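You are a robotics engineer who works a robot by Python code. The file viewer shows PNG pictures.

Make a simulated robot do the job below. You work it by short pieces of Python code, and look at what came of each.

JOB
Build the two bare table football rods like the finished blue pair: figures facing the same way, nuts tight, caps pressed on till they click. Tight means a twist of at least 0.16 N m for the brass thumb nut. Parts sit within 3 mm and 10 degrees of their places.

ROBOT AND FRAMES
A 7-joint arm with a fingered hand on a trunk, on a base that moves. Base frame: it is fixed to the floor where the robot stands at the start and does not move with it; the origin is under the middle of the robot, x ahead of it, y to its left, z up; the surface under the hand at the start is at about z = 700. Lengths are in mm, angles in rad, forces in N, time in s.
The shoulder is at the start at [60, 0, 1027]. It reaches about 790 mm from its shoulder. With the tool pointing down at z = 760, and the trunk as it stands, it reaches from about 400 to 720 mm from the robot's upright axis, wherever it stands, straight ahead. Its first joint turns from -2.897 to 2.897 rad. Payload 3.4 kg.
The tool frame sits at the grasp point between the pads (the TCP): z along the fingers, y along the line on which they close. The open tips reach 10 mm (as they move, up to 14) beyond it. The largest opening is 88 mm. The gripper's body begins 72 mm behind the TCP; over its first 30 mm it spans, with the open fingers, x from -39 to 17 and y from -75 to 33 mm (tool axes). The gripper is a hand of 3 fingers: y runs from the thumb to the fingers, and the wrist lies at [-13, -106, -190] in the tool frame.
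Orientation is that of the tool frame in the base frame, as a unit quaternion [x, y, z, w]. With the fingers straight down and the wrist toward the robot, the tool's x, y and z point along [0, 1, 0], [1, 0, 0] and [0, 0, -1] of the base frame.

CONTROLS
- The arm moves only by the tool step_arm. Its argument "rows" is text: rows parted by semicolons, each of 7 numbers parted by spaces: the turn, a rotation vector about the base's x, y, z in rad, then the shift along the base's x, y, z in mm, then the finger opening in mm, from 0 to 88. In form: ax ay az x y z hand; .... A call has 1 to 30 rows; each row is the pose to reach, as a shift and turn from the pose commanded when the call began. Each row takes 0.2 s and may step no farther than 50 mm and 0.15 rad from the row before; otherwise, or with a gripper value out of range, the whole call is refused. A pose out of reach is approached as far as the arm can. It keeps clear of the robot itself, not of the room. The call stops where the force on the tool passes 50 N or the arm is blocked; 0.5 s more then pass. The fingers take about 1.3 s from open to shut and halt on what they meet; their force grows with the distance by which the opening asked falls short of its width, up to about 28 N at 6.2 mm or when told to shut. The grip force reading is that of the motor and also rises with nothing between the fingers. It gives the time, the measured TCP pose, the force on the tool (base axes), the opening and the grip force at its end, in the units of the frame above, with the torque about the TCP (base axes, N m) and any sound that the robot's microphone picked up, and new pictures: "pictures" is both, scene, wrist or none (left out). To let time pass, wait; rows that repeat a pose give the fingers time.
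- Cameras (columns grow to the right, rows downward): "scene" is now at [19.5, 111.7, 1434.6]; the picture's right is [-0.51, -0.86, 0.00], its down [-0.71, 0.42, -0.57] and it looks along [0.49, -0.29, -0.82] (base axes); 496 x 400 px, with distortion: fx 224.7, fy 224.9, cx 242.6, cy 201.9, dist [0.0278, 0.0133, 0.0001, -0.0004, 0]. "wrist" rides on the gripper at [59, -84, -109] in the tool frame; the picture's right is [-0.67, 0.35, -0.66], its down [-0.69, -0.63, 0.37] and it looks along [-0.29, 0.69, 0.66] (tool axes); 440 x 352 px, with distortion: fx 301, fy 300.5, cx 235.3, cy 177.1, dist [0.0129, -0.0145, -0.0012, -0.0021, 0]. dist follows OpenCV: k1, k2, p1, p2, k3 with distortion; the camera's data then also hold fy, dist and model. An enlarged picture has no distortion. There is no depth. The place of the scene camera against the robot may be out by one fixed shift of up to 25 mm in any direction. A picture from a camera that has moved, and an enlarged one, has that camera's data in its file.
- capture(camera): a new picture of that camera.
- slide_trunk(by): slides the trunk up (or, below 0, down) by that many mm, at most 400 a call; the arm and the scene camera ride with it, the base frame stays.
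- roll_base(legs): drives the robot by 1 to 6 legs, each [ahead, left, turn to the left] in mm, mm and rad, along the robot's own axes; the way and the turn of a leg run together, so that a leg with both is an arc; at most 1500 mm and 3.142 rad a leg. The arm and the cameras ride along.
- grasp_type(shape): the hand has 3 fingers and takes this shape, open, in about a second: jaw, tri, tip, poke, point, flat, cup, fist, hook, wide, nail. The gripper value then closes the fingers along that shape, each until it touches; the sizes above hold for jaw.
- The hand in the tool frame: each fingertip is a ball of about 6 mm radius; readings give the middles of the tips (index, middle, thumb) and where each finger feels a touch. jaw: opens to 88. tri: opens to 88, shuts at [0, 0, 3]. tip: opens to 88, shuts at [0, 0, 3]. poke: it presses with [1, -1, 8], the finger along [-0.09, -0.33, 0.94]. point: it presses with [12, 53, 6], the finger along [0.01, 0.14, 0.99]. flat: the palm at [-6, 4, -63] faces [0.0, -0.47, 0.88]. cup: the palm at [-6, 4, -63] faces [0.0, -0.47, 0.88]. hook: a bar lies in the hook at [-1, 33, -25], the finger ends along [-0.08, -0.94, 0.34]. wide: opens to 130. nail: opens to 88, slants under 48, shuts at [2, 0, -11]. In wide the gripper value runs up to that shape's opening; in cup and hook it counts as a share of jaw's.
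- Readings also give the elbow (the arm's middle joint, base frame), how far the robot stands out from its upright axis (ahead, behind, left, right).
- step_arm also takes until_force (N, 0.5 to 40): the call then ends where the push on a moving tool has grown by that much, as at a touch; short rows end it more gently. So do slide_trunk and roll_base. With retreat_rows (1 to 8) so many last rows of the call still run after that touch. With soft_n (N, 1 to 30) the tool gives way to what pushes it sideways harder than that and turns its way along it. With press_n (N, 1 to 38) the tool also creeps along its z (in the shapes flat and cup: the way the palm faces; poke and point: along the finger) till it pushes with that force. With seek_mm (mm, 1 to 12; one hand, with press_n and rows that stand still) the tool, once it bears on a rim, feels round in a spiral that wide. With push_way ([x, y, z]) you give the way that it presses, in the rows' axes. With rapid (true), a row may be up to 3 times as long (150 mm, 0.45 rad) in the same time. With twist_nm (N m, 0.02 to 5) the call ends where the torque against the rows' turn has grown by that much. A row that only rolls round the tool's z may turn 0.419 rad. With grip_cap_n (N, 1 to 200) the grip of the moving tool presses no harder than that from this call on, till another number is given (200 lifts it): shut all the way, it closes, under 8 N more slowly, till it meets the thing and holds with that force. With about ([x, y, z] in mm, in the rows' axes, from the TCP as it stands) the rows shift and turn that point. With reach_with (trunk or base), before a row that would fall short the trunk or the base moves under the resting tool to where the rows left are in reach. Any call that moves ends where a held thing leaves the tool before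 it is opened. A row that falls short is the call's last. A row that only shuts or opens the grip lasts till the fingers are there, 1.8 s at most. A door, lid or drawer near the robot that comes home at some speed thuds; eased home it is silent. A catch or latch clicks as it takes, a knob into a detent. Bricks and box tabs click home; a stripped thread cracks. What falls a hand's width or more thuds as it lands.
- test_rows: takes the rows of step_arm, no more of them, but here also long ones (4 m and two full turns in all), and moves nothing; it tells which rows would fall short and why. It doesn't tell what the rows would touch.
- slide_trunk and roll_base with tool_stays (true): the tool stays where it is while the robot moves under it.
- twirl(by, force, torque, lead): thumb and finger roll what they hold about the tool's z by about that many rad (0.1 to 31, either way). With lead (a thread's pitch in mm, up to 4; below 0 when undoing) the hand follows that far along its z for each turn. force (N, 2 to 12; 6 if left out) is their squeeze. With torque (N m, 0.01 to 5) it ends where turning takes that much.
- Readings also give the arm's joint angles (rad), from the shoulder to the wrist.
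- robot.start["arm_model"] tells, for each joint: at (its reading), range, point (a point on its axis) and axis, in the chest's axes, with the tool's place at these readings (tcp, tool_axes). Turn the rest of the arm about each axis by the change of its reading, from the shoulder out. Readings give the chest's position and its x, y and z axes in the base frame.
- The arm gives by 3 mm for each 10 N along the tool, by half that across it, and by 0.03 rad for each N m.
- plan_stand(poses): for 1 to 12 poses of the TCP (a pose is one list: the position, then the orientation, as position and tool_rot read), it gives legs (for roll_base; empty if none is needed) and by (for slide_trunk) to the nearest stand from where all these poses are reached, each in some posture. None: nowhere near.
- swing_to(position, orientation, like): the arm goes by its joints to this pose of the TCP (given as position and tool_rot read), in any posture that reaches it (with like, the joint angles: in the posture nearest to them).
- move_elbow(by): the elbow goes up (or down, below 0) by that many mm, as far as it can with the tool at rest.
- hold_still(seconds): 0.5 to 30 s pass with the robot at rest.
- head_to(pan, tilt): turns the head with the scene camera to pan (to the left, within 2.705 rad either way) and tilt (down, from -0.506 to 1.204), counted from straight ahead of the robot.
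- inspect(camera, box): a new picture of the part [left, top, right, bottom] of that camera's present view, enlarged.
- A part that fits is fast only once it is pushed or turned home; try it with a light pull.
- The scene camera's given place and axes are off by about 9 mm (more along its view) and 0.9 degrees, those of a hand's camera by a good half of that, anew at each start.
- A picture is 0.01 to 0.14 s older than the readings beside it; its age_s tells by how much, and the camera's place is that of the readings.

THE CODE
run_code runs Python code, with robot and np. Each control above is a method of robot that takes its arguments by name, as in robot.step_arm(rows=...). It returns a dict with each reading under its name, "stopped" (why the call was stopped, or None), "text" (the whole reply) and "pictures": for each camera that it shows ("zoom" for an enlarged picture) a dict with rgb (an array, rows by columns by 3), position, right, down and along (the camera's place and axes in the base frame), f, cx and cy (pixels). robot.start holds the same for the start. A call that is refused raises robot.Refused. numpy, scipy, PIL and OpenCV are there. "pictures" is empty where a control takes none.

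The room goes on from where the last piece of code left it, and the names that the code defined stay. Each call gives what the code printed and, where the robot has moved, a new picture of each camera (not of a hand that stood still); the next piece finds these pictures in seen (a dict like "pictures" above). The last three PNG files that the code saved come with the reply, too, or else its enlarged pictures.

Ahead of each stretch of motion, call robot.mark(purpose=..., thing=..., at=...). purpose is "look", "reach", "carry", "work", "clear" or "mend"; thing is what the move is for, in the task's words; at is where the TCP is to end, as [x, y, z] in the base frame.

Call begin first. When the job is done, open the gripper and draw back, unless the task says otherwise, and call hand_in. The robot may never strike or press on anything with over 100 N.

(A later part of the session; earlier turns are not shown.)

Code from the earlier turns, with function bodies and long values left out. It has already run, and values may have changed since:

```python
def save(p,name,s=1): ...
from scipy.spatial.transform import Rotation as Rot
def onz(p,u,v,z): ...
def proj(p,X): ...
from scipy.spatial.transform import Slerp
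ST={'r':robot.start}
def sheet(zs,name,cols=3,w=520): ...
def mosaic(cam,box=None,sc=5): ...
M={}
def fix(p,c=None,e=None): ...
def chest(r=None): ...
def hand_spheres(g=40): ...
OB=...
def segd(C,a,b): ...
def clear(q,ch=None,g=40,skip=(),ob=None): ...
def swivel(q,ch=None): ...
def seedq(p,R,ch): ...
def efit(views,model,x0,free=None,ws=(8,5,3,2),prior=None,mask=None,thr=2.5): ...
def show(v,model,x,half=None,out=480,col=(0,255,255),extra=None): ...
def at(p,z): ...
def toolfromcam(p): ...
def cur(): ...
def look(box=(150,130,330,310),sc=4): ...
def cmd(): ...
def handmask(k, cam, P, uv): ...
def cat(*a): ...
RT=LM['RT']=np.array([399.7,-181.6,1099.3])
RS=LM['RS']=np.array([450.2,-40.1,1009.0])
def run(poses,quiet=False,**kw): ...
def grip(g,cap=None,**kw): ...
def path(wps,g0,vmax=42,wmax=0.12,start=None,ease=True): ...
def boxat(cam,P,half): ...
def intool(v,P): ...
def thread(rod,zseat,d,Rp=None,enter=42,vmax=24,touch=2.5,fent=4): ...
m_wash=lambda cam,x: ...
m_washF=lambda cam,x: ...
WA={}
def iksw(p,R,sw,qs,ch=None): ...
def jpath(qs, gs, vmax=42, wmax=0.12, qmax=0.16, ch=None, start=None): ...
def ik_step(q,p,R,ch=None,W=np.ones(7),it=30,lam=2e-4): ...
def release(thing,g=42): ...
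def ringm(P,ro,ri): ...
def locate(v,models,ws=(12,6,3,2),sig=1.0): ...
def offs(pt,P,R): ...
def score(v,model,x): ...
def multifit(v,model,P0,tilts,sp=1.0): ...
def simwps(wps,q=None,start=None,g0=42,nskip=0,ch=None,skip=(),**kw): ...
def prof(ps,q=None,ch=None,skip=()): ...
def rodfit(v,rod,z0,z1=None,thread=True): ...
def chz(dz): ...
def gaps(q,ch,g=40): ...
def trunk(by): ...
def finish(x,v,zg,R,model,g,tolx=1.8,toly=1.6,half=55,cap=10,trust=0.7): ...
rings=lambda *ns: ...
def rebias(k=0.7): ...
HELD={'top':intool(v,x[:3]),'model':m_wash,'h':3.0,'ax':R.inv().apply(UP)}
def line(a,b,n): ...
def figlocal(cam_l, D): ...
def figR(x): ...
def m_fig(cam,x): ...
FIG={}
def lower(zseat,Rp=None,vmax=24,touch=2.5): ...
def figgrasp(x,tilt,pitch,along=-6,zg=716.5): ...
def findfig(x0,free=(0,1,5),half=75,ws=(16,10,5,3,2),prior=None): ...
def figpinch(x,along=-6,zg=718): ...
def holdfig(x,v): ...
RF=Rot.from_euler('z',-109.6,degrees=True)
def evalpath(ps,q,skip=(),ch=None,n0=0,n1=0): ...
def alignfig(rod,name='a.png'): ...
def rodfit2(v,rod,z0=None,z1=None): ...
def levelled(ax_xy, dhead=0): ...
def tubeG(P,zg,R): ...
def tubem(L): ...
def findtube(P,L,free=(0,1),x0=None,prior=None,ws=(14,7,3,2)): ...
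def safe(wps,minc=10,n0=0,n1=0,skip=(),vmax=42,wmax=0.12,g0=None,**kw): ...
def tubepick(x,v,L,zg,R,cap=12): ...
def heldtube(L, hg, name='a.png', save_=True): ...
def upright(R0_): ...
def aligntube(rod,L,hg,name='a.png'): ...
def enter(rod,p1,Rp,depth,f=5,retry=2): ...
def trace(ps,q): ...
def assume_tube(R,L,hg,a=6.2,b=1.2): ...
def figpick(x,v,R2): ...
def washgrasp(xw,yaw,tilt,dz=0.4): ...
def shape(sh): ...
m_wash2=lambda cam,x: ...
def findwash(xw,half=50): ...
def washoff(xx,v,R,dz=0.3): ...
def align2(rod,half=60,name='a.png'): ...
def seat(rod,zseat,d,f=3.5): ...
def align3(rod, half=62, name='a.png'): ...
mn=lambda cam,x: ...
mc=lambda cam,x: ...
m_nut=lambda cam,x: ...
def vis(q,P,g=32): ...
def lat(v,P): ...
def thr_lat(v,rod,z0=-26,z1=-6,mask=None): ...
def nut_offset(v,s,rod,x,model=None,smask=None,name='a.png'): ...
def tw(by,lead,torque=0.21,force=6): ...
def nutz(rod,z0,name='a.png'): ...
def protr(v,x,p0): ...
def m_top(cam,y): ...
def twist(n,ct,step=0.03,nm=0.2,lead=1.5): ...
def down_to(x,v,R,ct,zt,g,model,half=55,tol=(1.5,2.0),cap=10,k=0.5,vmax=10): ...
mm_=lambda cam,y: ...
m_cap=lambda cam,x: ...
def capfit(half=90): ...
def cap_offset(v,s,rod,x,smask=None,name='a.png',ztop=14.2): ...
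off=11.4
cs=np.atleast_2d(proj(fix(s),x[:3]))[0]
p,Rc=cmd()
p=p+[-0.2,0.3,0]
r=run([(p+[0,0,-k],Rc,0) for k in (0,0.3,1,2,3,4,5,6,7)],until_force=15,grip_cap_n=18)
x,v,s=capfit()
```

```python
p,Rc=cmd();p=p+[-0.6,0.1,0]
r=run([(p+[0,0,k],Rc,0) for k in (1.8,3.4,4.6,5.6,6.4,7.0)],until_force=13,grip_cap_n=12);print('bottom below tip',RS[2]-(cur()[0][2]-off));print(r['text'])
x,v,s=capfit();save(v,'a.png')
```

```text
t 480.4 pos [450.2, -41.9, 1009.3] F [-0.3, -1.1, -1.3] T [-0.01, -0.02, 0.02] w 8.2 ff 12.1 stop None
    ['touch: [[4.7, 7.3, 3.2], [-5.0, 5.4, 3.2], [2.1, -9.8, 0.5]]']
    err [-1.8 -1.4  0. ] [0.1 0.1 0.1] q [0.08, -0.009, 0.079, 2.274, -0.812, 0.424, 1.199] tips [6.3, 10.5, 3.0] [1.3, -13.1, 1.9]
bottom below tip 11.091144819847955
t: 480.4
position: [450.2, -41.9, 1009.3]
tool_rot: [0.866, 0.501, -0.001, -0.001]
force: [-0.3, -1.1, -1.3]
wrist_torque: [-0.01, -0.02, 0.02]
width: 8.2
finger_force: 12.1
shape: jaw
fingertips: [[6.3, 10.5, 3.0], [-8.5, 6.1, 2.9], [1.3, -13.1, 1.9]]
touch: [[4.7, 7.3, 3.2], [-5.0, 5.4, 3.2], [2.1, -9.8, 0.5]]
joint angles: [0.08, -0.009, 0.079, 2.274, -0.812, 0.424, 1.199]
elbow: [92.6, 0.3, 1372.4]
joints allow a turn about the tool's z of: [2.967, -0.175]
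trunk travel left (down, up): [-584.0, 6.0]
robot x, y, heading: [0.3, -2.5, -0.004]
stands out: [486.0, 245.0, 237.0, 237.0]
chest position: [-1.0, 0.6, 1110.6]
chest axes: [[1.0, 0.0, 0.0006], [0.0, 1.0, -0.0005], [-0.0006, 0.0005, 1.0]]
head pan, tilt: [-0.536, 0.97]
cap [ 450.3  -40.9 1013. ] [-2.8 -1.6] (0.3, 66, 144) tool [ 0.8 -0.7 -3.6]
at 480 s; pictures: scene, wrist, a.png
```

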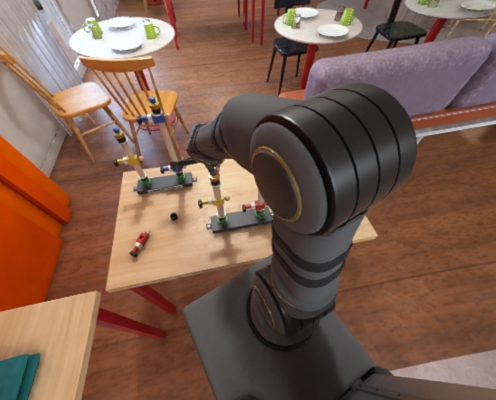

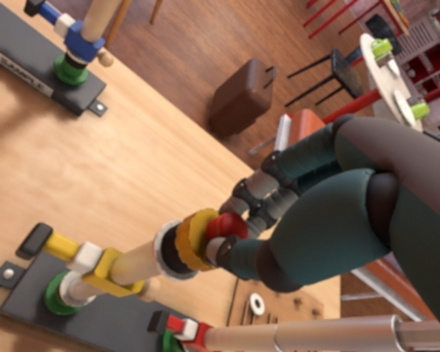

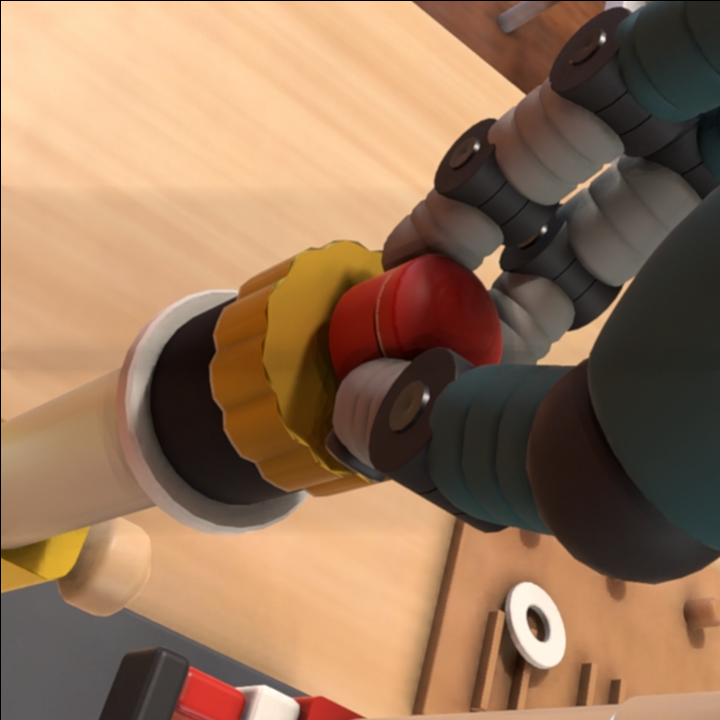

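```python
p,Rc=cmd()
r=run([(p+[0,0,k],Rc,0) for k in (0.6,1.2,1.7,2.0,2.0,2.0)],until_force=3);print('bottom below tip',RS[2]-(cur()[0][2]-off));print(r['text'])
x,v,s=capfit();save(v,'a.png')
```

```text
t 481.5 pos [450.3, -41.9, 1009.3] F [-2.2, 0.8, -2.4] T [0.01, -0.03, 0.0] w 8.5 ff 11.8 stop stopped in row 3: the force on the tool changed by as much as was asked; the commanded pose now lies on the row's line, as far along as the tool got
    ['touch: [[4.5, 7.7, 2.6], [-5.0, 4.5, 3.0], [1.8, -10.2, 0.7]]']
    err [-1.6 -1.3 -0. ] [0.  0.1 0.1] q [0.08, -0.007, 0.079, 2.272, -0.815, 0.422, 1.201] tips [6.3, 10.5, 3.0] [1.3, -13.1, 1.9]
bottom below tip 11.115132215722952
t: 481.5
position: [450.3, -41.9, 1009.3]
tool_rot: [0.866, 0.501, -0.001, -0.001]
force: [-2.2, 0.8, -2.4]
wrist_torque: [0.01, -0.03, 0.0]
width: 8.5
finger_force: 11.8
shape: jaw
fingertips: [[6.3, 10.5, 3.0], [-8.5, 6.1, 2.9], [1.3, -13.1, 1.9]]
touch: [[4.5, 7.7, 2.6], [-5.0, 4.5, 3.0], [1.8, -10.2, 0.7]]
joint angles: [0.08, -0.007, 0.079, 2.272, -0.815, 0.422, 1.201]
elbow: [92.6, 0.3, 1372.4]
joints allow a turn about the tool's z of: [2.967, -0.175]
trunk travel left (down, up): [-584.0, 6.0]
robot x, y, heading: [0.3, -2.5, -0.004]
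stands out: [486.0, 245.0, 237.0, 237.0]
chest position: [-1.1, 0.7, 1110.8]
chest axes: [[1.0, 0.0, 0.0006], [0.0, 1.0, -0.0006], [-0.0006, 0.0006, 1.0]]
head pan, tilt: [-0.536, 0.97]
stopped in row 3: the force on the tool changed by as much as was asked; the commanded pose now lies on the row's line, as far along as the tool got
cap [ 450.3  -41.  1012.8] [-3.2 -1.6] (0.3, 63, 144) tool [ 0.7 -0.7 -3.5]
at 482 s; pictures: scene, wrist, a.png
```

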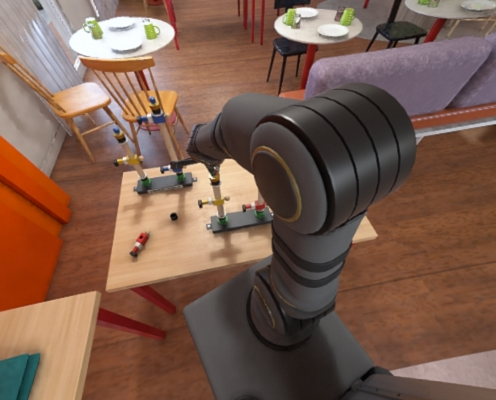

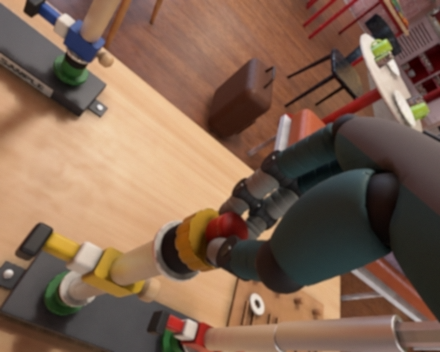

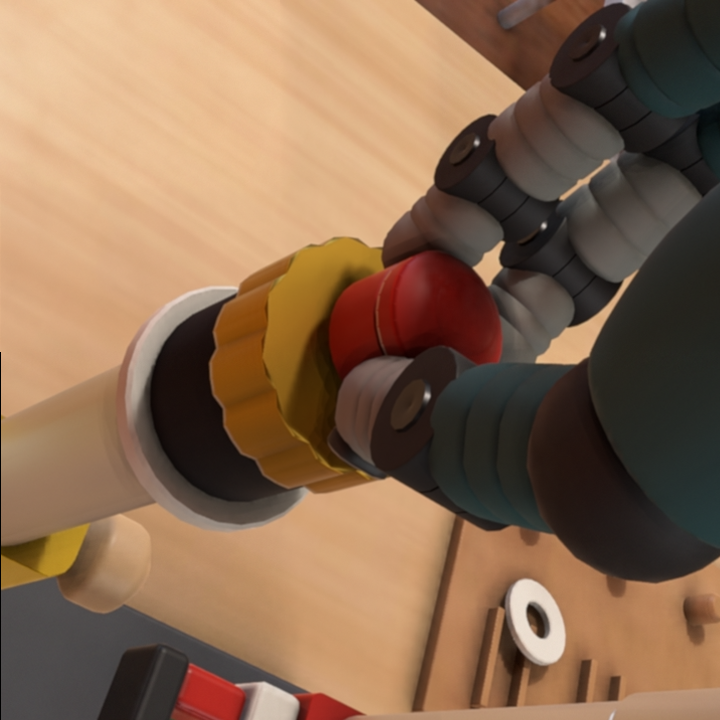

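```python
print(FIG,RF.as_rotvec(),WA)
```

```text
{'r1': array([544.5, 253.5, 730. ,   0. ,   0. ,  -0.9]), 'r2': array([ 657.4, -314.2,  730. ,    0. ,    0. ,    3. ]), 'ye': array([ 516.4, -230.5,  730. ,    0. ,    0. ,   -1.6])} [ 0.   0.  -1.9] {'wa1': array([ 447.4, -353.1,  716.9,    0.2,   -0.1,   18. ,    7.6,    3. ]), 'wa2': array([ 409.7, -392.4,  719. ,   -0. ,   -0. ,   17.9,    7.8,    2.8]), 'wa3': array([ 397.6, -450. ,  719. ,   -0. ,   -0. ,   18. ,    7.8,    2.8]), 'wa4': array([ 392.8, -507.9,  717.9,    0.3,   -0.1,   18. ,    7.5,    3. ])}
at 482 s; pictures: none, as the robot has not moved
```

```python
OB['capS']=(at(RS,1000),at(RS,1007),9)
p0,Rc=cmd();q0=np.array(ST['r']['joint angles'])
def figclear(ps,top,Rf):
    # clearance of the held figure's body to the obstacles
    best=(1e9,None)
    for p,R,g in ps:
        c=p+R.apply(top);F=R*Rf;C=np.array([c+F.apply([k,0,-15]) for k in np.linspace(-88,28,9)])
        for k,(a,b,r) in OB.items():
            d=segd(C,a,b).min()-r-19
            if d<best[0]: best=(round(float(d),1),k)
    return best
PL={}
for tilt in (22,28,35,42):
  for pitch in (0,):
    yaw,R1,P1=figgrasp(FIG['r1'],tilt,pitch,zg=718);sl=Slerp([0,1],Rot.concatenate([Rc,R1]));up=-R1.apply([0,0,1])
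    w=[(p0+[0,0,25],Rc,40),(p0+[35,60,42],sl(0.15),44),(np.array([545,215,930.]),sl(0.7),48),(P1+[0,0,90],R1,50),(P1+[0,0,35],R1,50),(P1,R1,42)]
    ps=path(w,30);q1,c,mm,me,dq=evalpath(ps,q0,n0=3)
    print('pick',tilt,len(ps),c,'m %.2f e %.1f dq %.2f sw %.0f'%(mm,me,dq,swivel(q1)),q1.round(2).tolist())
    top=R1.inv().apply(FIG['r1'][:3]-P1);Rf=R1.inv()*figR(FIG['r1']);R2=RF*Rf.inv();P2=at(RT,RT[2]+40)-R2.apply(top);sl=Slerp([0,1],Rot.concatenate([R1,R2]))
    w=[(P1+[0,0,45],R1,0),(np.array([545,190,960.]),sl(0.2),0),(np.array([520,30,1115.]),sl(0.55),0),(P2+[45,45,22],sl(0.9),0),(P2,R2,0)]
    ps=path(w,26,start=(P1,R1));ps=[(a,b,26) for a,b,c_ in ps];q2,c,mm,me,dq=evalpath(ps,q1,n1=2)
    print('    place',len(ps),c,'m %.2f e %.1f dq %.2f sw %.0f'%(mm,me,dq,swivel(q2)),q2.round(2).tolist(),'vis',vis(q2,at(RT,1110)),'fig',figclear(ps[3:-4],top,Rf))
    ps=[(P2-[0,0,k],R2,26) for k in np.arange(10,91,10)];q3,c,mm,me,dq=evalpath(ps,q2);print('    down',c,clear(q3,None,26),'m %.2f e %.1f dq %.2f'%(mm,me,dq),q3.round(2).tolist())
```

```text
pick 22 17 7.6 m 0.32 e 0.0 dq 0.22 sw -56 [0.23, 1.62, 0.85, 1.14, -0.41, 0.29, -0.49]
    place 21 9.9 m 0.36 e 0.0 dq 0.24 sw -29 [2.5, 0.46, 1.95, 2.03, 0.09, 0.72, -0.22] vis (-4, 48) fig (54.7, 'RT')
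    down 5.0 (5.0, 'RT', 40) m 0.36 e 0.0 dq 0.04 [2.25, 0.5, 1.63, 2.2, 0.09, 0.45, -0.35]
pick 28 17 -2.7 m 0.32 e 0.0 dq 0.22 sw -59 [0.24, 1.68, 0.89, 1.05, -0.24, 0.4, -0.66]
    place 21 -2.6 m 0.38 e 0.0 dq 0.22 sw -28 [2.48, 0.44, 1.86, 2.02, 0.27, 0.75, -0.35] vis (-4, 48) fig (54.7, 'RT')
    down 5.0 (5.0, 'RT', 40) m 0.39 e 0.0 dq 0.04 [2.21, 0.53, 1.54, 2.18, 0.26, 0.49, -0.5]
pick 35 17 -10.8 m 0.32 e 0.0 dq 0.21 sw -59 [0.22, 1.74, 0.89, 0.91, -0.04, 0.54, -0.8]
    place 21 -9.6 m 0.36 e 0.0 dq 0.21 sw -24 [2.45, 0.38, 1.74, 2.02, 0.51, 0.81, -0.51] vis (-4, 48) fig (54.7, 'RT')
    down 4.9 (4.9, 'RT', 40) m 0.41 e 0.0 dq 0.04 [2.15, 0.53, 1.41, 2.15, 0.49, 0.57, -0.69]
pick 42 18 -15.3 m 0.25 e 0.0 dq 0.21 sw -56 [0.17, 1.81, 0.85, 0.73, 0.14, 0.71, -0.88]
    place 21 -16.0 m 0.30 e 0.0 dq 0.19 sw -16 [2.35, 0.25, 1.52, 2.01, 0.8, 0.95, -0.7] vis (-4, 48) fig (54.8, 'RT')
    down 4.9 (4.9, 'RT', 40) m 0.44 e 0.0 dq 0.04 [2.05, 0.5, 1.24, 2.13, 0.71, 0.67, -0.85]
at 482 s; pictures: none, as the robot has not moved
```

```python
for tilt in (-42,-35,-25,0,15,22,28):
    yaw,R1,P1=figgrasp(FIG['r1'],tilt,0,zg=718)
    top=R1.inv().apply(FIG['r1'][:3]-P1);Rf=R1.inv()*figR(FIG['r1']);R2=RF*Rf.inv();P2=at(RT,RT[2]+40)-R2.apply(top)
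    sl=Slerp([0,1],Rot.concatenate([Rc,R1]))
    w=[(p0+[0,0,25],Rc,40),(p0+[35,60,42],sl(0.15),44),(np.array([545,215,930.]),sl(0.7),48),(P1+[0,0,90],R1,50),(P1+[0,0,35],R1,50),(P1,R1,42)]
    ps=path(w,30);qd,c,mm,me,dq=evalpath(ps,q0,n0=3)
    print('TILT',tilt,'DLS pick',len(ps),c,'m %.2f e %.1f dq %.2f sw %.0f'%(mm,me,dq,swivel(qd)),qd.round(2).tolist())
    qn,e=seedq(P1,R1.as_matrix(),chest());qn=np.array(qn);print('   nominal',qn.round(2).tolist(),round(e,1),clear(qn,None,42),'sw %.0f'%swivel(qn))
    for nm,q1 in (('dls',qd),('nom',qn)):
        sl=Slerp([0,1],Rot.concatenate([R1,R2]))
        w=[(P1+[0,0,45],R1,0),(np.array([545,190,960.]),sl(0.2),0),(np.array([520,30,1115.]),sl(0.55),0),(P2+[45,45,22],sl(0.9),0),(P2,R2,0)]
        ps=path(w,26,start=(P1,R1));ps=[(a,b,26) for a,b,c_ in ps];q2,c,mm,me,dq=evalpath(ps,q1,n1=2)
        print('    place',nm,len(ps),c,'m %.2f e %.1f dq %.2f sw %.0f'%(mm,me,dq,swivel(q2)),q2.round(2).tolist(),'vis',vis(q2,at(RT,1110)))
        ps=[(P2-[0,0,k],R2,26) for k in np.arange(10,91,10)];q3,c,mm,me,dq=evalpath(ps,q2);print('      down',c,clear(q3,None,26),clear(q3,None,26,skip=('RT',)),'m %.2f e %.1f dq %.2f'%(mm,me,dq),q3.round(2).tolist())
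```

```text
TILT -42 DLS pick 18 75.2 m 0.32 e 0.0 dq 0.13 sw -8 [-0.62, 1.36, 0.13, 1.32, -2.08, 0.73, 1.58]
   nominal [-0.72, 1.36, -0.0, 1.32, 1.14, -0.66, -1.5] 0.0 (212.4, 'fig2', 20) sw 0
    place dls 21 37.7 m 0.40 e 0.0 dq 0.12 sw -1 [0.03, -0.18, -0.06, 2.17, -1.09, 0.86, 0.62] vis (-44, 11)
      down 4.8 (4.8, 'RT', 40) (13.0, 'tubeT', 32) m 0.25 e 0.0 dq 0.05 [0.05, -0.01, -0.04, 2.32, -1.37, 0.75, 1.03]
    place nom 21 37.7 m 0.40 e 0.0 dq 0.13 sw -3 [-0.15, -0.19, -0.22, 2.17, 2.02, -0.89, -2.5] vis (-39, 11)
      down 4.8 (4.8, 'RT', 40) (12.9, 'tubeT', 32) m 0.25 e 0.0 dq 0.05 [-0.12, -0.01, -0.22, 2.32, 1.77, -0.75, -2.11]
TILT -35 DLS pick 17 79.9 m 0.32 e 0.0 dq 0.15 sw -8 [-0.57, 1.32, 0.13, 1.37, -2.13, 0.61, 1.66]
   nominal [-0.67, 1.31, 0.01, 1.37, 1.06, -0.55, -1.41] 0.0 (196.9, 'fig2', 20) sw -0
    place dls 21 37.8 m 0.41 e 0.0 dq 0.12 sw -1 [0.1, -0.21, -0.05, 2.15, -0.93, 0.79, 0.52] vis (-36, 12)
      down 4.9 (4.9, 'RT', 40) (13.4, 'tubeT', 32) m 0.25 e 0.0 dq 0.06 [0.14, -0.06, -0.02, 2.32, -1.26, 0.63, 0.95]
    place nom 21 37.8 m 0.34 e 0.0 dq 0.13 sw -3 [-0.06, -0.22, -0.2, 2.15, 2.17, -0.81, -2.6] vis (-33, 12)
      down 4.9 (4.9, 'RT', 40) (13.4, 'tubeT', 32) m 0.25 e 0.0 dq 0.06 [-0.02, -0.06, -0.18, 2.32, 1.87, -0.64, -2.19]
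TILT -25 DLS pick 17 79.2 m 0.32 e 0.0 dq 0.22 sw -10 [-0.48, 1.27, 0.17, 1.4, -2.23, 0.46, 1.77]
   nominal [-0.6, 1.26, 0.01, 1.4, 0.91, -0.38, -1.22] 0.0 (172.1, 'fig2', 19) sw -0
    place dls 21 37.8 m 0.43 e 0.0 dq 0.16 sw -0 [0.25, -0.24, -0.02, 2.13, -0.65, 0.69, 0.32] vis (-23, 12)
      down 4.9 (4.9, 'RT', 40) (14.1, 'tubeT', 32) m 0.25 e 0.0 dq 0.07 [0.33, -0.11, 0.05, 2.31, -0.99, 0.46, 0.73]
    place nom 21 37.8 m 0.19 e 0.0 dq 0.23 sw -4 [0.03, -0.25, -0.21, 2.13, 2.42, -0.72, -2.77] vis (-17, 12)
      down 4.9 (4.9, 'RT', 40) (14.1, 'tubeT', 32) m 0.25 e 0.0 dq 0.06 [0.11, -0.11, -0.16, 2.31, 2.11, -0.48, -2.39]
TILT 0 DLS pick 17 79.5 m 0.32 e 0.0 dq 0.15 sw -7 [-0.34, 1.26, 0.11, 1.35, -0.91, -0.13, 0.59]
   nominal [-0.42, 1.25, 0.0, 1.35, 2.09, 0.18, -2.31] 0.0 (104.4, 'fig2', 19) sw -0
    place dls 21 37.6 m 0.49 e 0.0 dq 0.18 sw 12 [1.29, -0.29, 0.62, 2.08, 0.53, 0.73, -0.59] vis (-26, 9)
      down 2.3 (2.3, 'RT', 24) (14.0, 'tubeT', 40) m 0.30 e 0.0 dq 0.04 [1.25, -0.14, 0.65, 2.27, 0.59, 0.41, -0.71]
    place nom 21 37.6 m 0.00 e 0.0 dq 0.29 sw -32 [2.43, 0.53, 2.14, 2.08, 2.51, -0.76, -2.84] vis (-5, 48)
      down 2.3 (2.3, 'RT', 24) (14.0, 'tubeT', 40) m 0.17 e 0.0 dq 0.04 [2.35, 0.39, 1.92, 2.27, 2.48, -0.43, -2.8]
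TILT 15 DLS pick 17 29.4 m 0.32 e 0.0 dq 0.21 sw -48 [0.17, 1.52, 0.74, 1.23, -0.61, 0.17, -0.23]
   nominal [-0.31, 1.33, 0.01, 1.23, -1.63, -0.42, 1.47] 0.0 (67.7, 'fig2', 19) sw -0
    place dls 21 33.9 m 0.34 e 0.0 dq 0.28 sw -29 [2.52, 0.47, 2.04, 2.05, -0.11, 0.7, -0.07] vis (-4, 48)
      down 4.0 (4.0, 'RT', 26) (12.2, 'tubeT', 40) m 0.34 e 0.0 dq 0.05 [2.3, 0.45, 1.73, 2.22, -0.09, 0.42, -0.18]
    place nom 21 37.4 m 0.03 e 0.0 dq 0.13 sw -13 [-0.23, -0.26, -0.85, 2.05, -2.84, -0.72, 2.74] vis (-4, 48)
      down 4.0 (4.0, 'RT', 26) (12.2, 'tubeT', 40) m 0.05 e 0.0 dq 0.09 [-0.45, -0.09, -1.16, 2.22, -2.4, -0.53, 2.27]
TILT 22 DLS pick 17 7.6 m 0.32 e 0.0 dq 0.22 sw -56 [0.23, 1.62, 0.85, 1.14, -0.41, 0.29, -0.49]
   nominal [-0.26, 1.39, 0.01, 1.14, 1.41, 0.54, -1.53] 0.0 (53.9, 'fig2', 19) sw -1
    place dls 21 9.9 m 0.36 e 0.0 dq 0.24 sw -29 [2.5, 0.46, 1.95, 2.03, 0.09, 0.72, -0.22] vis (-4, 48)
      down 5.0 (5.0, 'RT', 40) (11.3, 'tubeT', 40) m 0.36 e 0.0 dq 0.04 [2.25, 0.5, 1.63, 2.2, 0.09, 0.45, -0.35]
    place nom 21 37.2 m 0.53 e 0.0 dq 0.14 sw -8 [-0.03, -0.17, -0.76, 2.03, 0.6, 0.81, -0.61] vis (-4, 48)
      down 5.0 (5.0, 'RT', 40) (11.3, 'tubeT', 40) m 0.36 e 0.0 dq 0.06 [-0.06, 0.02, -0.86, 2.2, 1.02, 0.7, -1.06]
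TILT 28 DLS pick 17 -2.7 m 0.32 e 0.0 dq 0.22 sw -59 [0.24, 1.68, 0.89, 1.05, -0.24, 0.4, -0.66]
   nominal [-0.23, 1.45, 0.01, 1.05, 1.36, 0.65, -1.43] 0.0 (41.7, 'fig2', 17) sw -1
    place dls 21 -2.6 m 0.38 e 0.0 dq 0.22 sw -28 [2.48, 0.44, 1.86, 2.02, 0.27, 0.75, -0.35] vis (-4, 48)
      down 5.0 (5.0, 'RT', 40) (10.7, 'tubeT', 40) m 0.39 e 0.0 dq 0.04 [2.21, 0.53, 1.54, 2.18, 0.26, 0.49, -0.5]
    place nom 21 37.1 m 0.54 e 0.0 dq 0.15 sw -4 [0.12, -0.1, -0.69, 2.03, 0.79, 0.91, -0.72] vis (-4, 48)
      down 5.0 (5.0, 'RT', 40) (10.7, 'tubeT', 40) m 0.39 e 0.0 dq 0.05 [0.14, 0.09, -0.73, 2.18, 1.13, 0.82, -1.13]
at 482 s; pictures: none, as the robot has not moved
```

```python
tilt=-30
yaw,R1,P1=figgrasp(FIG['r1'],tilt,0,zg=718)
top=R1.inv().apply(FIG['r1'][:3]-P1);Rf=R1.inv()*figR(FIG['r1']);R2=RF*Rf.inv();P3=at(RT,1050.3)-R2.apply(top)
C,Rr=hand_spheres(26);dd=segd(P3+R2.apply(C),at(RT,1040),at(RT,1095))-Rr-7.5;print(np.round(dd,0))
p0,Rc=cmd()
robot.mark(purpose='clear',thing='red end cap on the short rod',at=[float(v) for v in p0+[0,0,25]])
grip(34,quiet=True)
robot.mark(purpose='reach',thing='red figure',at=[float(v) for v in P1])
sl=Slerp([0,1],Rot.concatenate([Rc,R1]))
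w=[(p0+[0,0,22],Rc,38),(p0+[35,60,40],sl(0.15),44),(np.array([540,215,930.]),sl(0.7),48),(P1+[0,0,100],R1,50),(P1+[0,0,45],R1,50)]
r=safe(w,n0=3)
x,v=findfig(FIG['r1']);offs(toolfromcam(v)[0],figpinch(x),R1)
s=mosaic('scene',boxat('scene',at(RS,1000),41),6)
sheet([show(v,m_fig,x,out=700),s],'a.png',w=700)
```

```text
[129.  98.  68.  55.  34.  18.  35.  29.  26.  24.  24.  18.  13.   9.  25.  17.  14.  15.  15.  11.   8.   6.  42.  32.  24.  18.  18.  13.  10.
   7. 121. 117. 118.]
plan: rows 16 clear 80.9 margin 0.32 err 0.0 dq 0.17 sw -9 [-0.52, 1.14, 0.15, 1.51, -2.1, 0.52, 1.65]
t 487.2 pos [538.7, 257.6, 765.0] F [0.1, 0.3, -0.5] T [-0.04, 0.03, 0.0] w 50.1 ff 0.1 stop None
    err [-1.4 -0.8 -0.8] [ 0.   0.3 -0.1] q [-0.527, 1.129, 0.138, 1.518, -2.105, 0.51, 1.663] tips [5.3, 31.1, 4.5] [-0.1, -31.6, 2.7]
figure [544.3 254.8 730. ] shift [-0.2  1.3  0. ] tilt [0. 0.] heading -50.9 (0.24, 88, 101)
part - pinch: across -0.3 along 1.9 height -44.4
at 487 s; pictures: scene, wrist, a.png
```

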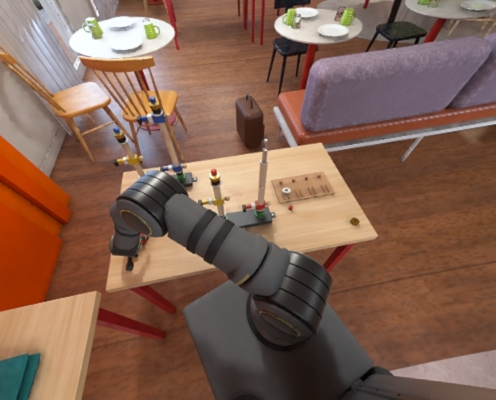

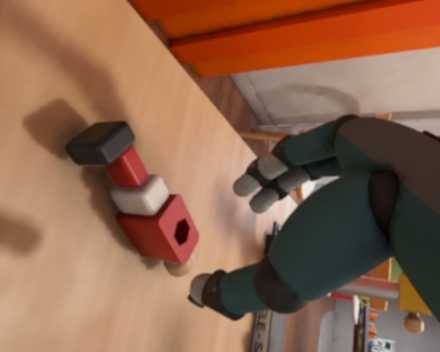

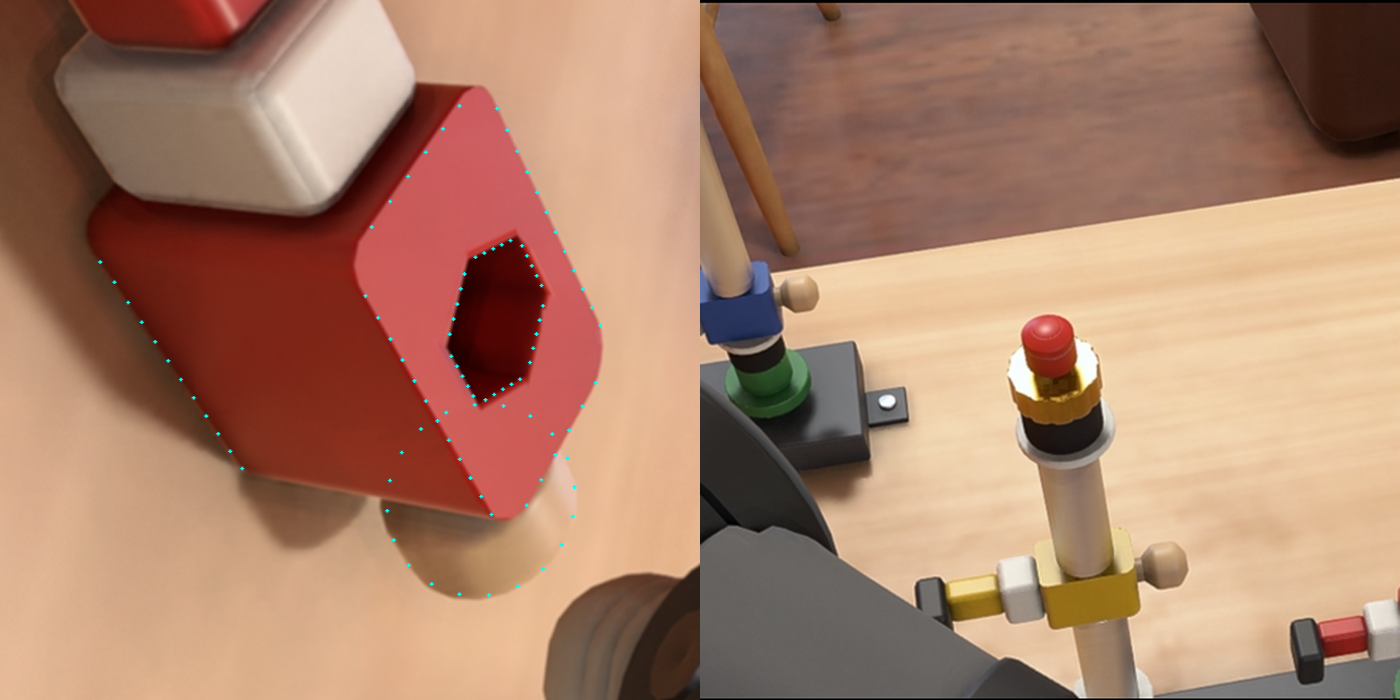

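```python
hd=np.array([np.cos(x[5]),np.sin(x[5]),0])
w1=look(boxat('wrist',x[:3]-45*hd-[0,0,15],85),4)
ims=[w1]+[mosaic('scene',boxat('scene',np.array(P,float),30),6) for P in ([410,-150,795],[460,-10,871],[757,45,1037],[757,45,797])]
ims.append(show(M['s1'],np.array([[520,285,715.]]),None,half=130))
sheet(ims,'a.png')
```

```text
at 487 s; pictures: a.png
```

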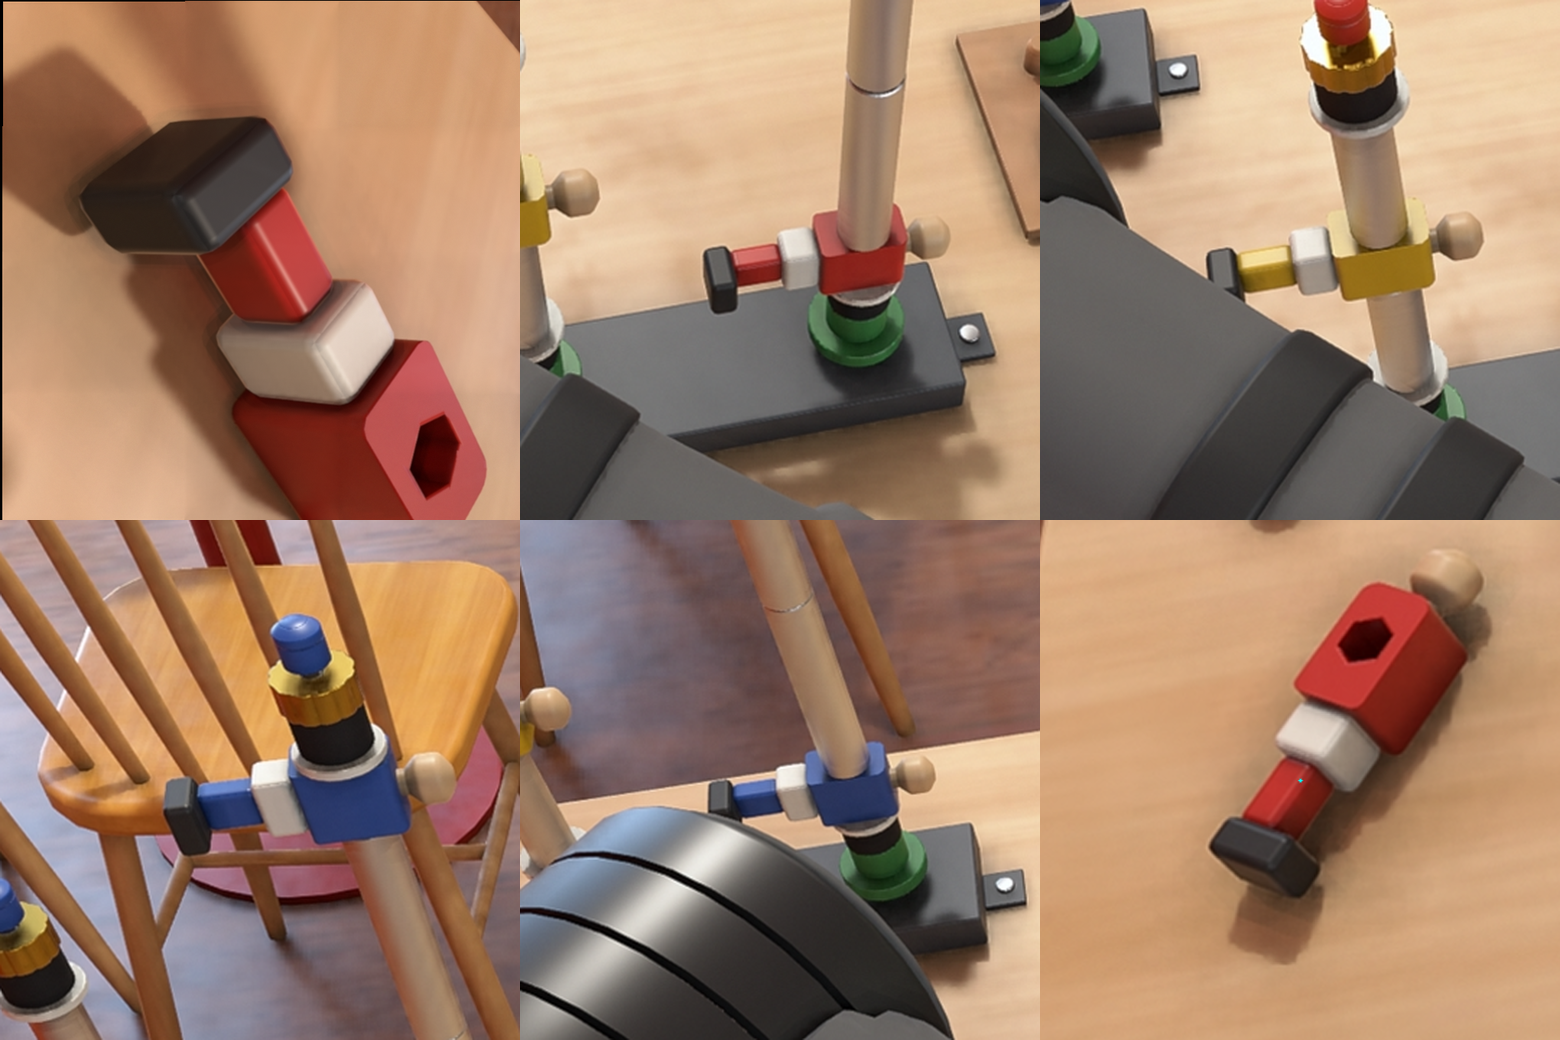

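```python
x,v=figpick(x,v,R1)
```

```text
plan: rows 5 clear 184.0 margin 0.70 err 0.0 dq 0.05 sw -9 [-0.54, 1.29, 0.14, 1.39, -2.17, 0.53, 1.71]
t 488.5 pos [539.8, 262.1, 721.9] F [-0.3, 0.1, 0.6] T [0.03, 0.01, 0.02] w 41.7 ff 0.2 stop None
    err [-1.9  1.9  0.1] [-0.1  0.3  0. ] q [-0.531, 1.279, 0.143, 1.4, -2.162, 0.531, 1.707] tips [4.9, 26.9, 3.9] [-0.2, -27.6, 2.3]
figure [542.3 255.7 730. ] shift [-2.   0.9  0. ] tilt [0. 0.] heading -50.8 (0.31, 50, 101)
part - pinch: across -0.8 along -0.8 height -0.0
t 490.2 pos [539.6, 262.3, 721.8] F [0.7, 0.1, 1.0] T [0.01, 0.02, -0.01] w 17.8 ff 13.6 stop None
    ['mean force: [0.13, 0.15, 0.11]', 'touch: [[4.4, 9.6, 3.2], [-10.3, 8.6, 2.9], [0.8, -13.9, 2.6]]']
    err [-2.1  2.1  0.1] [-0.   0.2  0. ] q [-0.531, 1.279, 0.145, 1.4, -2.162, 0.532, 1.709] tips [4.7, 12.2, 4.2] [0.0, -17.8, 1.5]
[[4.7, 12.2, 4.2], [-9.8, 13.4, 2.1], [0.0, -17.8, 1.5]]
figure [542.3 253.9 730.1] shift [ 0.1 -1.8  0.1] tilt [-0.1  3.3] heading -52.8 (0.2, 38, 107)
in tool [-13.4  -2.   -3.6] [ 178.7  -27.3 -178.1]
at 490 s; pictures: scene, wrist, a.png
```

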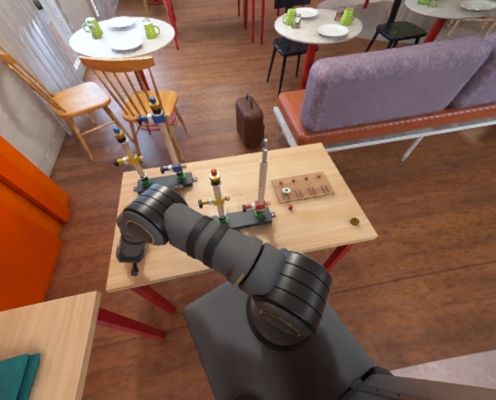

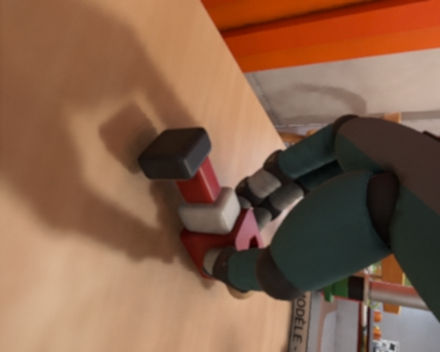

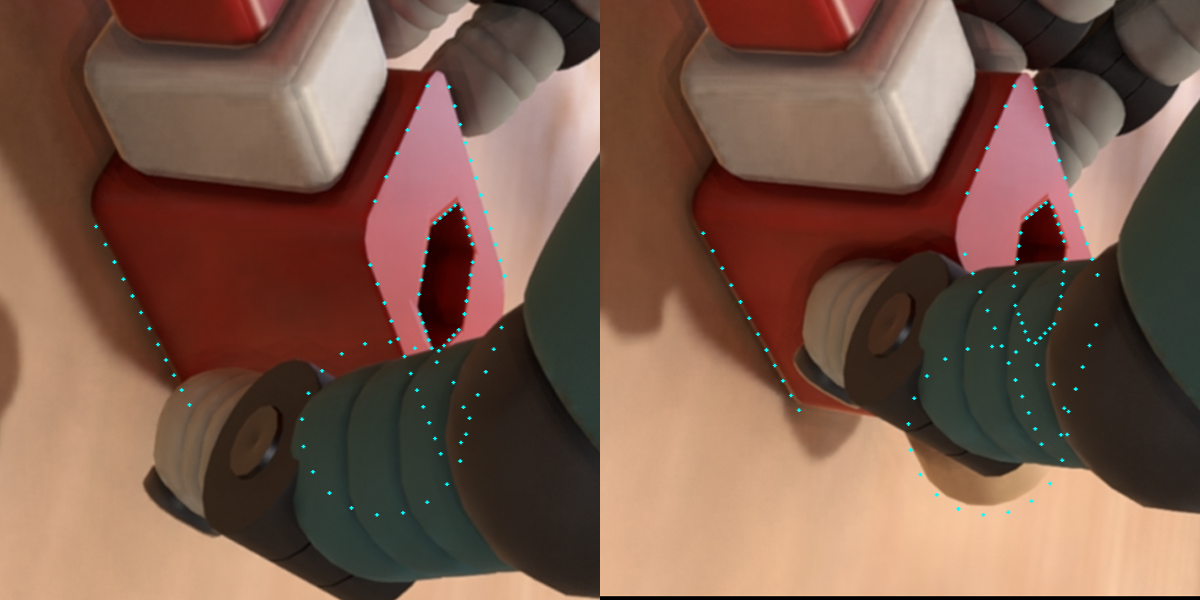

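```python
def boxsil(cam_l,c,h,r,n=7):
    P=[];T=[];c=np.array(c,float);h=np.array(h,float)-r
    for ax in range(3):
        i,j=[k for k in range(3) if k!=ax]
        for si in (-1,1):
            for sj in (-1,1):
                m=c.copy();m[i]+=si*h[i];m[j]+=sj*h[j];vv=cam_l-m
                if (vv[i]*si>0)!=(vv[j]*sj>0):
                    e=np.eye(3)[ax];o=np.cross(e,vv);o/=np.linalg.norm(o);o*=np.sign(o[i]*si+o[j]*sj)
                    P.append(m+o*r+np.linspace(-1,1,n)[:,None]*h[ax]*e);T.append(np.tile(e,(n,1)))
    return np.vstack(P),np.vstack(T)
def m_boot(cam,x,B):
    Rf=figR(x);P,T=boxsil(Rf.inv().apply(cam['position']-x[:3]),[B[0],0,-15],B[1:4],2.5);return Rf.apply(P)+x[:3],Rf.apply(T)
xa=np.array([544.3,254.8,730,0,0,np.radians(-50.9)])
B,e=efit([w1],lambda cam,B:m_boot(cam,xa,B),[-78,6,12,15],ws=(30,16,8,4,2));print(B,e)
vh=look(boxat('wrist',x[:3]-35*hd-[0,0,12],92),4)
m_fig2=lambda cam,x:cat(m_fig(cam,x),m_boot(cam,x,B))
x2,e=efit([vh],m_fig2,[542.3,255.7,730,0,0,np.radians(-50.8)],ws=(10,5,3,2),mask=handmask,prior=lambda y:np.r_[(y[2]-730)/0.15,y[3:5]/0.02]);print(x2[:3],np.degrees(x2[3:]),e)
sheet([show(w1,lambda cam,B:m_boot(cam,xa,B),B,out=700),show(vh,m_fig2,x2,out=700)],'a.png',w=700)
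```

```text
[-74.4  20.1 -15.7 -23.6] (0.0, 3, 46)
[542.4 253.9 730.1] [ -0.2   3.3 -52.8] (0.25, 38, 149)
at 490 s; pictures: a.png
```

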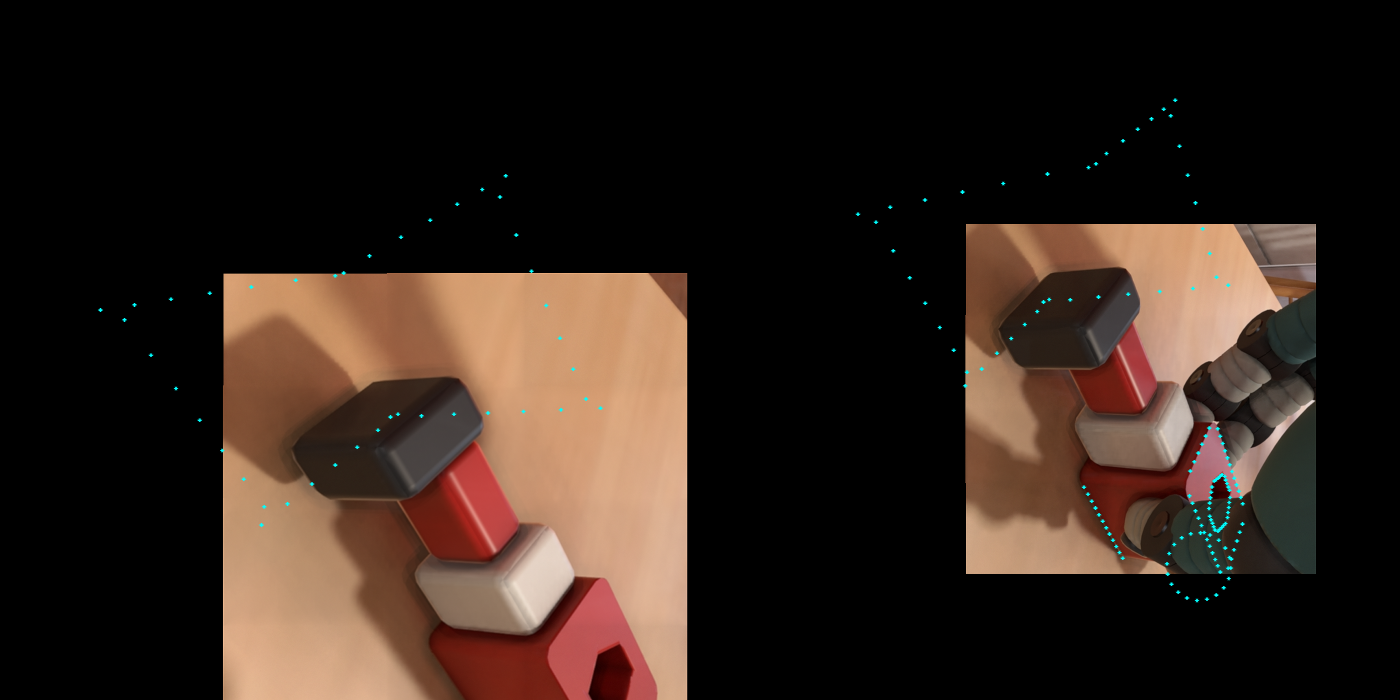

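```python
c=onz(fix(w1),243,240,715);cl=figR(xa).inv().apply(c-xa[:3]);print(cl)
B,e=efit([w1],lambda cam,B:m_boot(cam,xa,B),[cl[0],5,11,11],ws=(24,12,6,3,2),prior=lambda B:(B[1:]-[5,11,11])/3);print(B,e)
x2,e=efit([vh],m_fig2,[542.3,255.7,730,0,0,np.radians(-50.8)],ws=(14,8,4,2),mask=handmask,prior=lambda y:np.r_[(y[2]-730)/0.15,y[3:5]/0.02]);print(x2[:3],np.degrees(x2[3:]),e)
sheet([show(w1,lambda cam,B:m_boot(cam,xa,B),B,out=700),show(vh,m_fig2,x2,out=700)],'a.png',w=700)
```

```text
[-63.5  -5.1 -15. ]
[-63.1   5.4   7.4  11.7] (0.07, 30, 49)
[543.3 253.6 729.7] [ -0.1   3.  -51.7] (0.32, 59, 149)
at 490 s; pictures: a.png
```

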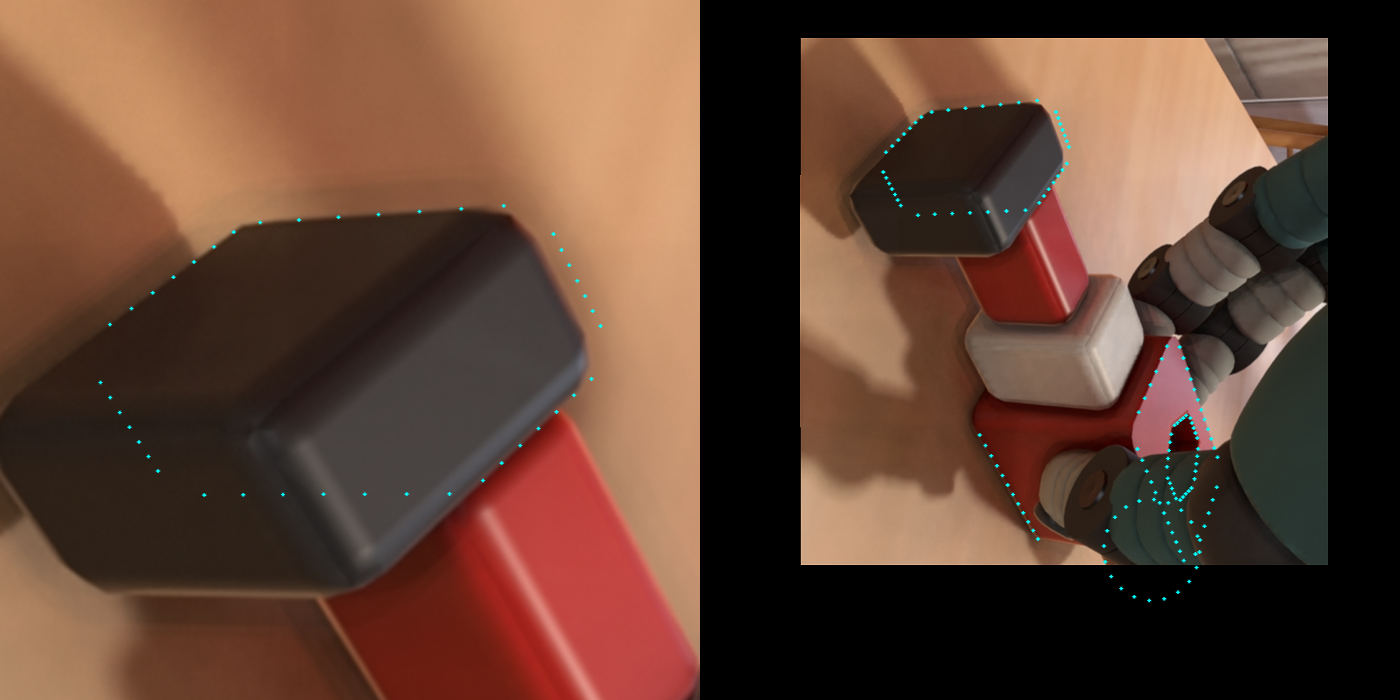

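```python
def m_boot(cam,x,B):
    Rf=figR(x);P,T=boxsil(Rf.inv().apply(cam['position']-x[:3]),[B[0],B[4],-15],B[1:4],2.5);return Rf.apply(P)+x[:3],Rf.apply(T)
B,e=efit([w1],lambda cam,B:m_boot(cam,xa,B),[-63,5,11.5,11.7,-4],ws=(24,12,6,3,2));print(B,e)
ims=[show(w1,lambda cam,B:m_boot(cam,xa,B),B,out=520,half=220)]
def bootfit(im,x0,free=(0,1,2),half=110):
    xx,e=efit([im],m_fig,x0,free=list(free),ws=(8,4,2));out=[]
    for y0 in (-4,0,4):
        Bk=B.copy();Bk[4]=y0;Bk,e2=efit([im],lambda cam,B:m_boot(cam,xx,B),Bk,free=[0,4],ws=(6,3,2));out.append((score(im,lambda cam,B:m_boot(cam,xx,B),Bk),Bk))
    out.sort(key=lambda o:-o[0]);print(xx[:3],np.degrees(xx[5]),e,'boot',[(round(float(o[0]),1),o[1][[0,4]].round(1).tolist()) for o in out])
    return show(im,lambda cam,y:cat(m_fig(cam,xx),m_boot(cam,xx,y)),out[0][1],out=520,half=half)
ims.append(bootfit(M['s1'],FIG['r1'],(0,1,5),half=80))
ims.append(bootfit(M['s1'],FIG['ye'],(0,1,5),half=80))
ims.append(bootfit(M['s1'],FIG['r2'],(0,1,5),half=80))
sheet(ims,'a.png',cols=2,w=700)
```

```text
[-63.1   5.7  11.1  10.9  -4.4] (0.18, 42, 47)
[544.6 253.5 730. ] -50.62089179688382 (0.05, 93, 101) boot [(7.8, [-63.4, -4.4]), (7.8, [-63.4, -4.4]), (7.7, [-63.5, -4.3])]
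[ 516.3 -230.   730. ] -94.04807525544246 (0.16, 87, 101) boot [(8.6, [-63.1, -4.9]), (8.6, [-63.1, -4.9]), (3.9, [-63.0, 1.6])]
[ 657.1 -314.3  730. ] 173.55386805962598 (0.02, 98, 101) boot [(8.9, [-63.0, -4.2]), (8.9, [-63.0, -4.2]), (5.4, [-63.0, -0.9])]
at 490 s; pictures: a.png
```

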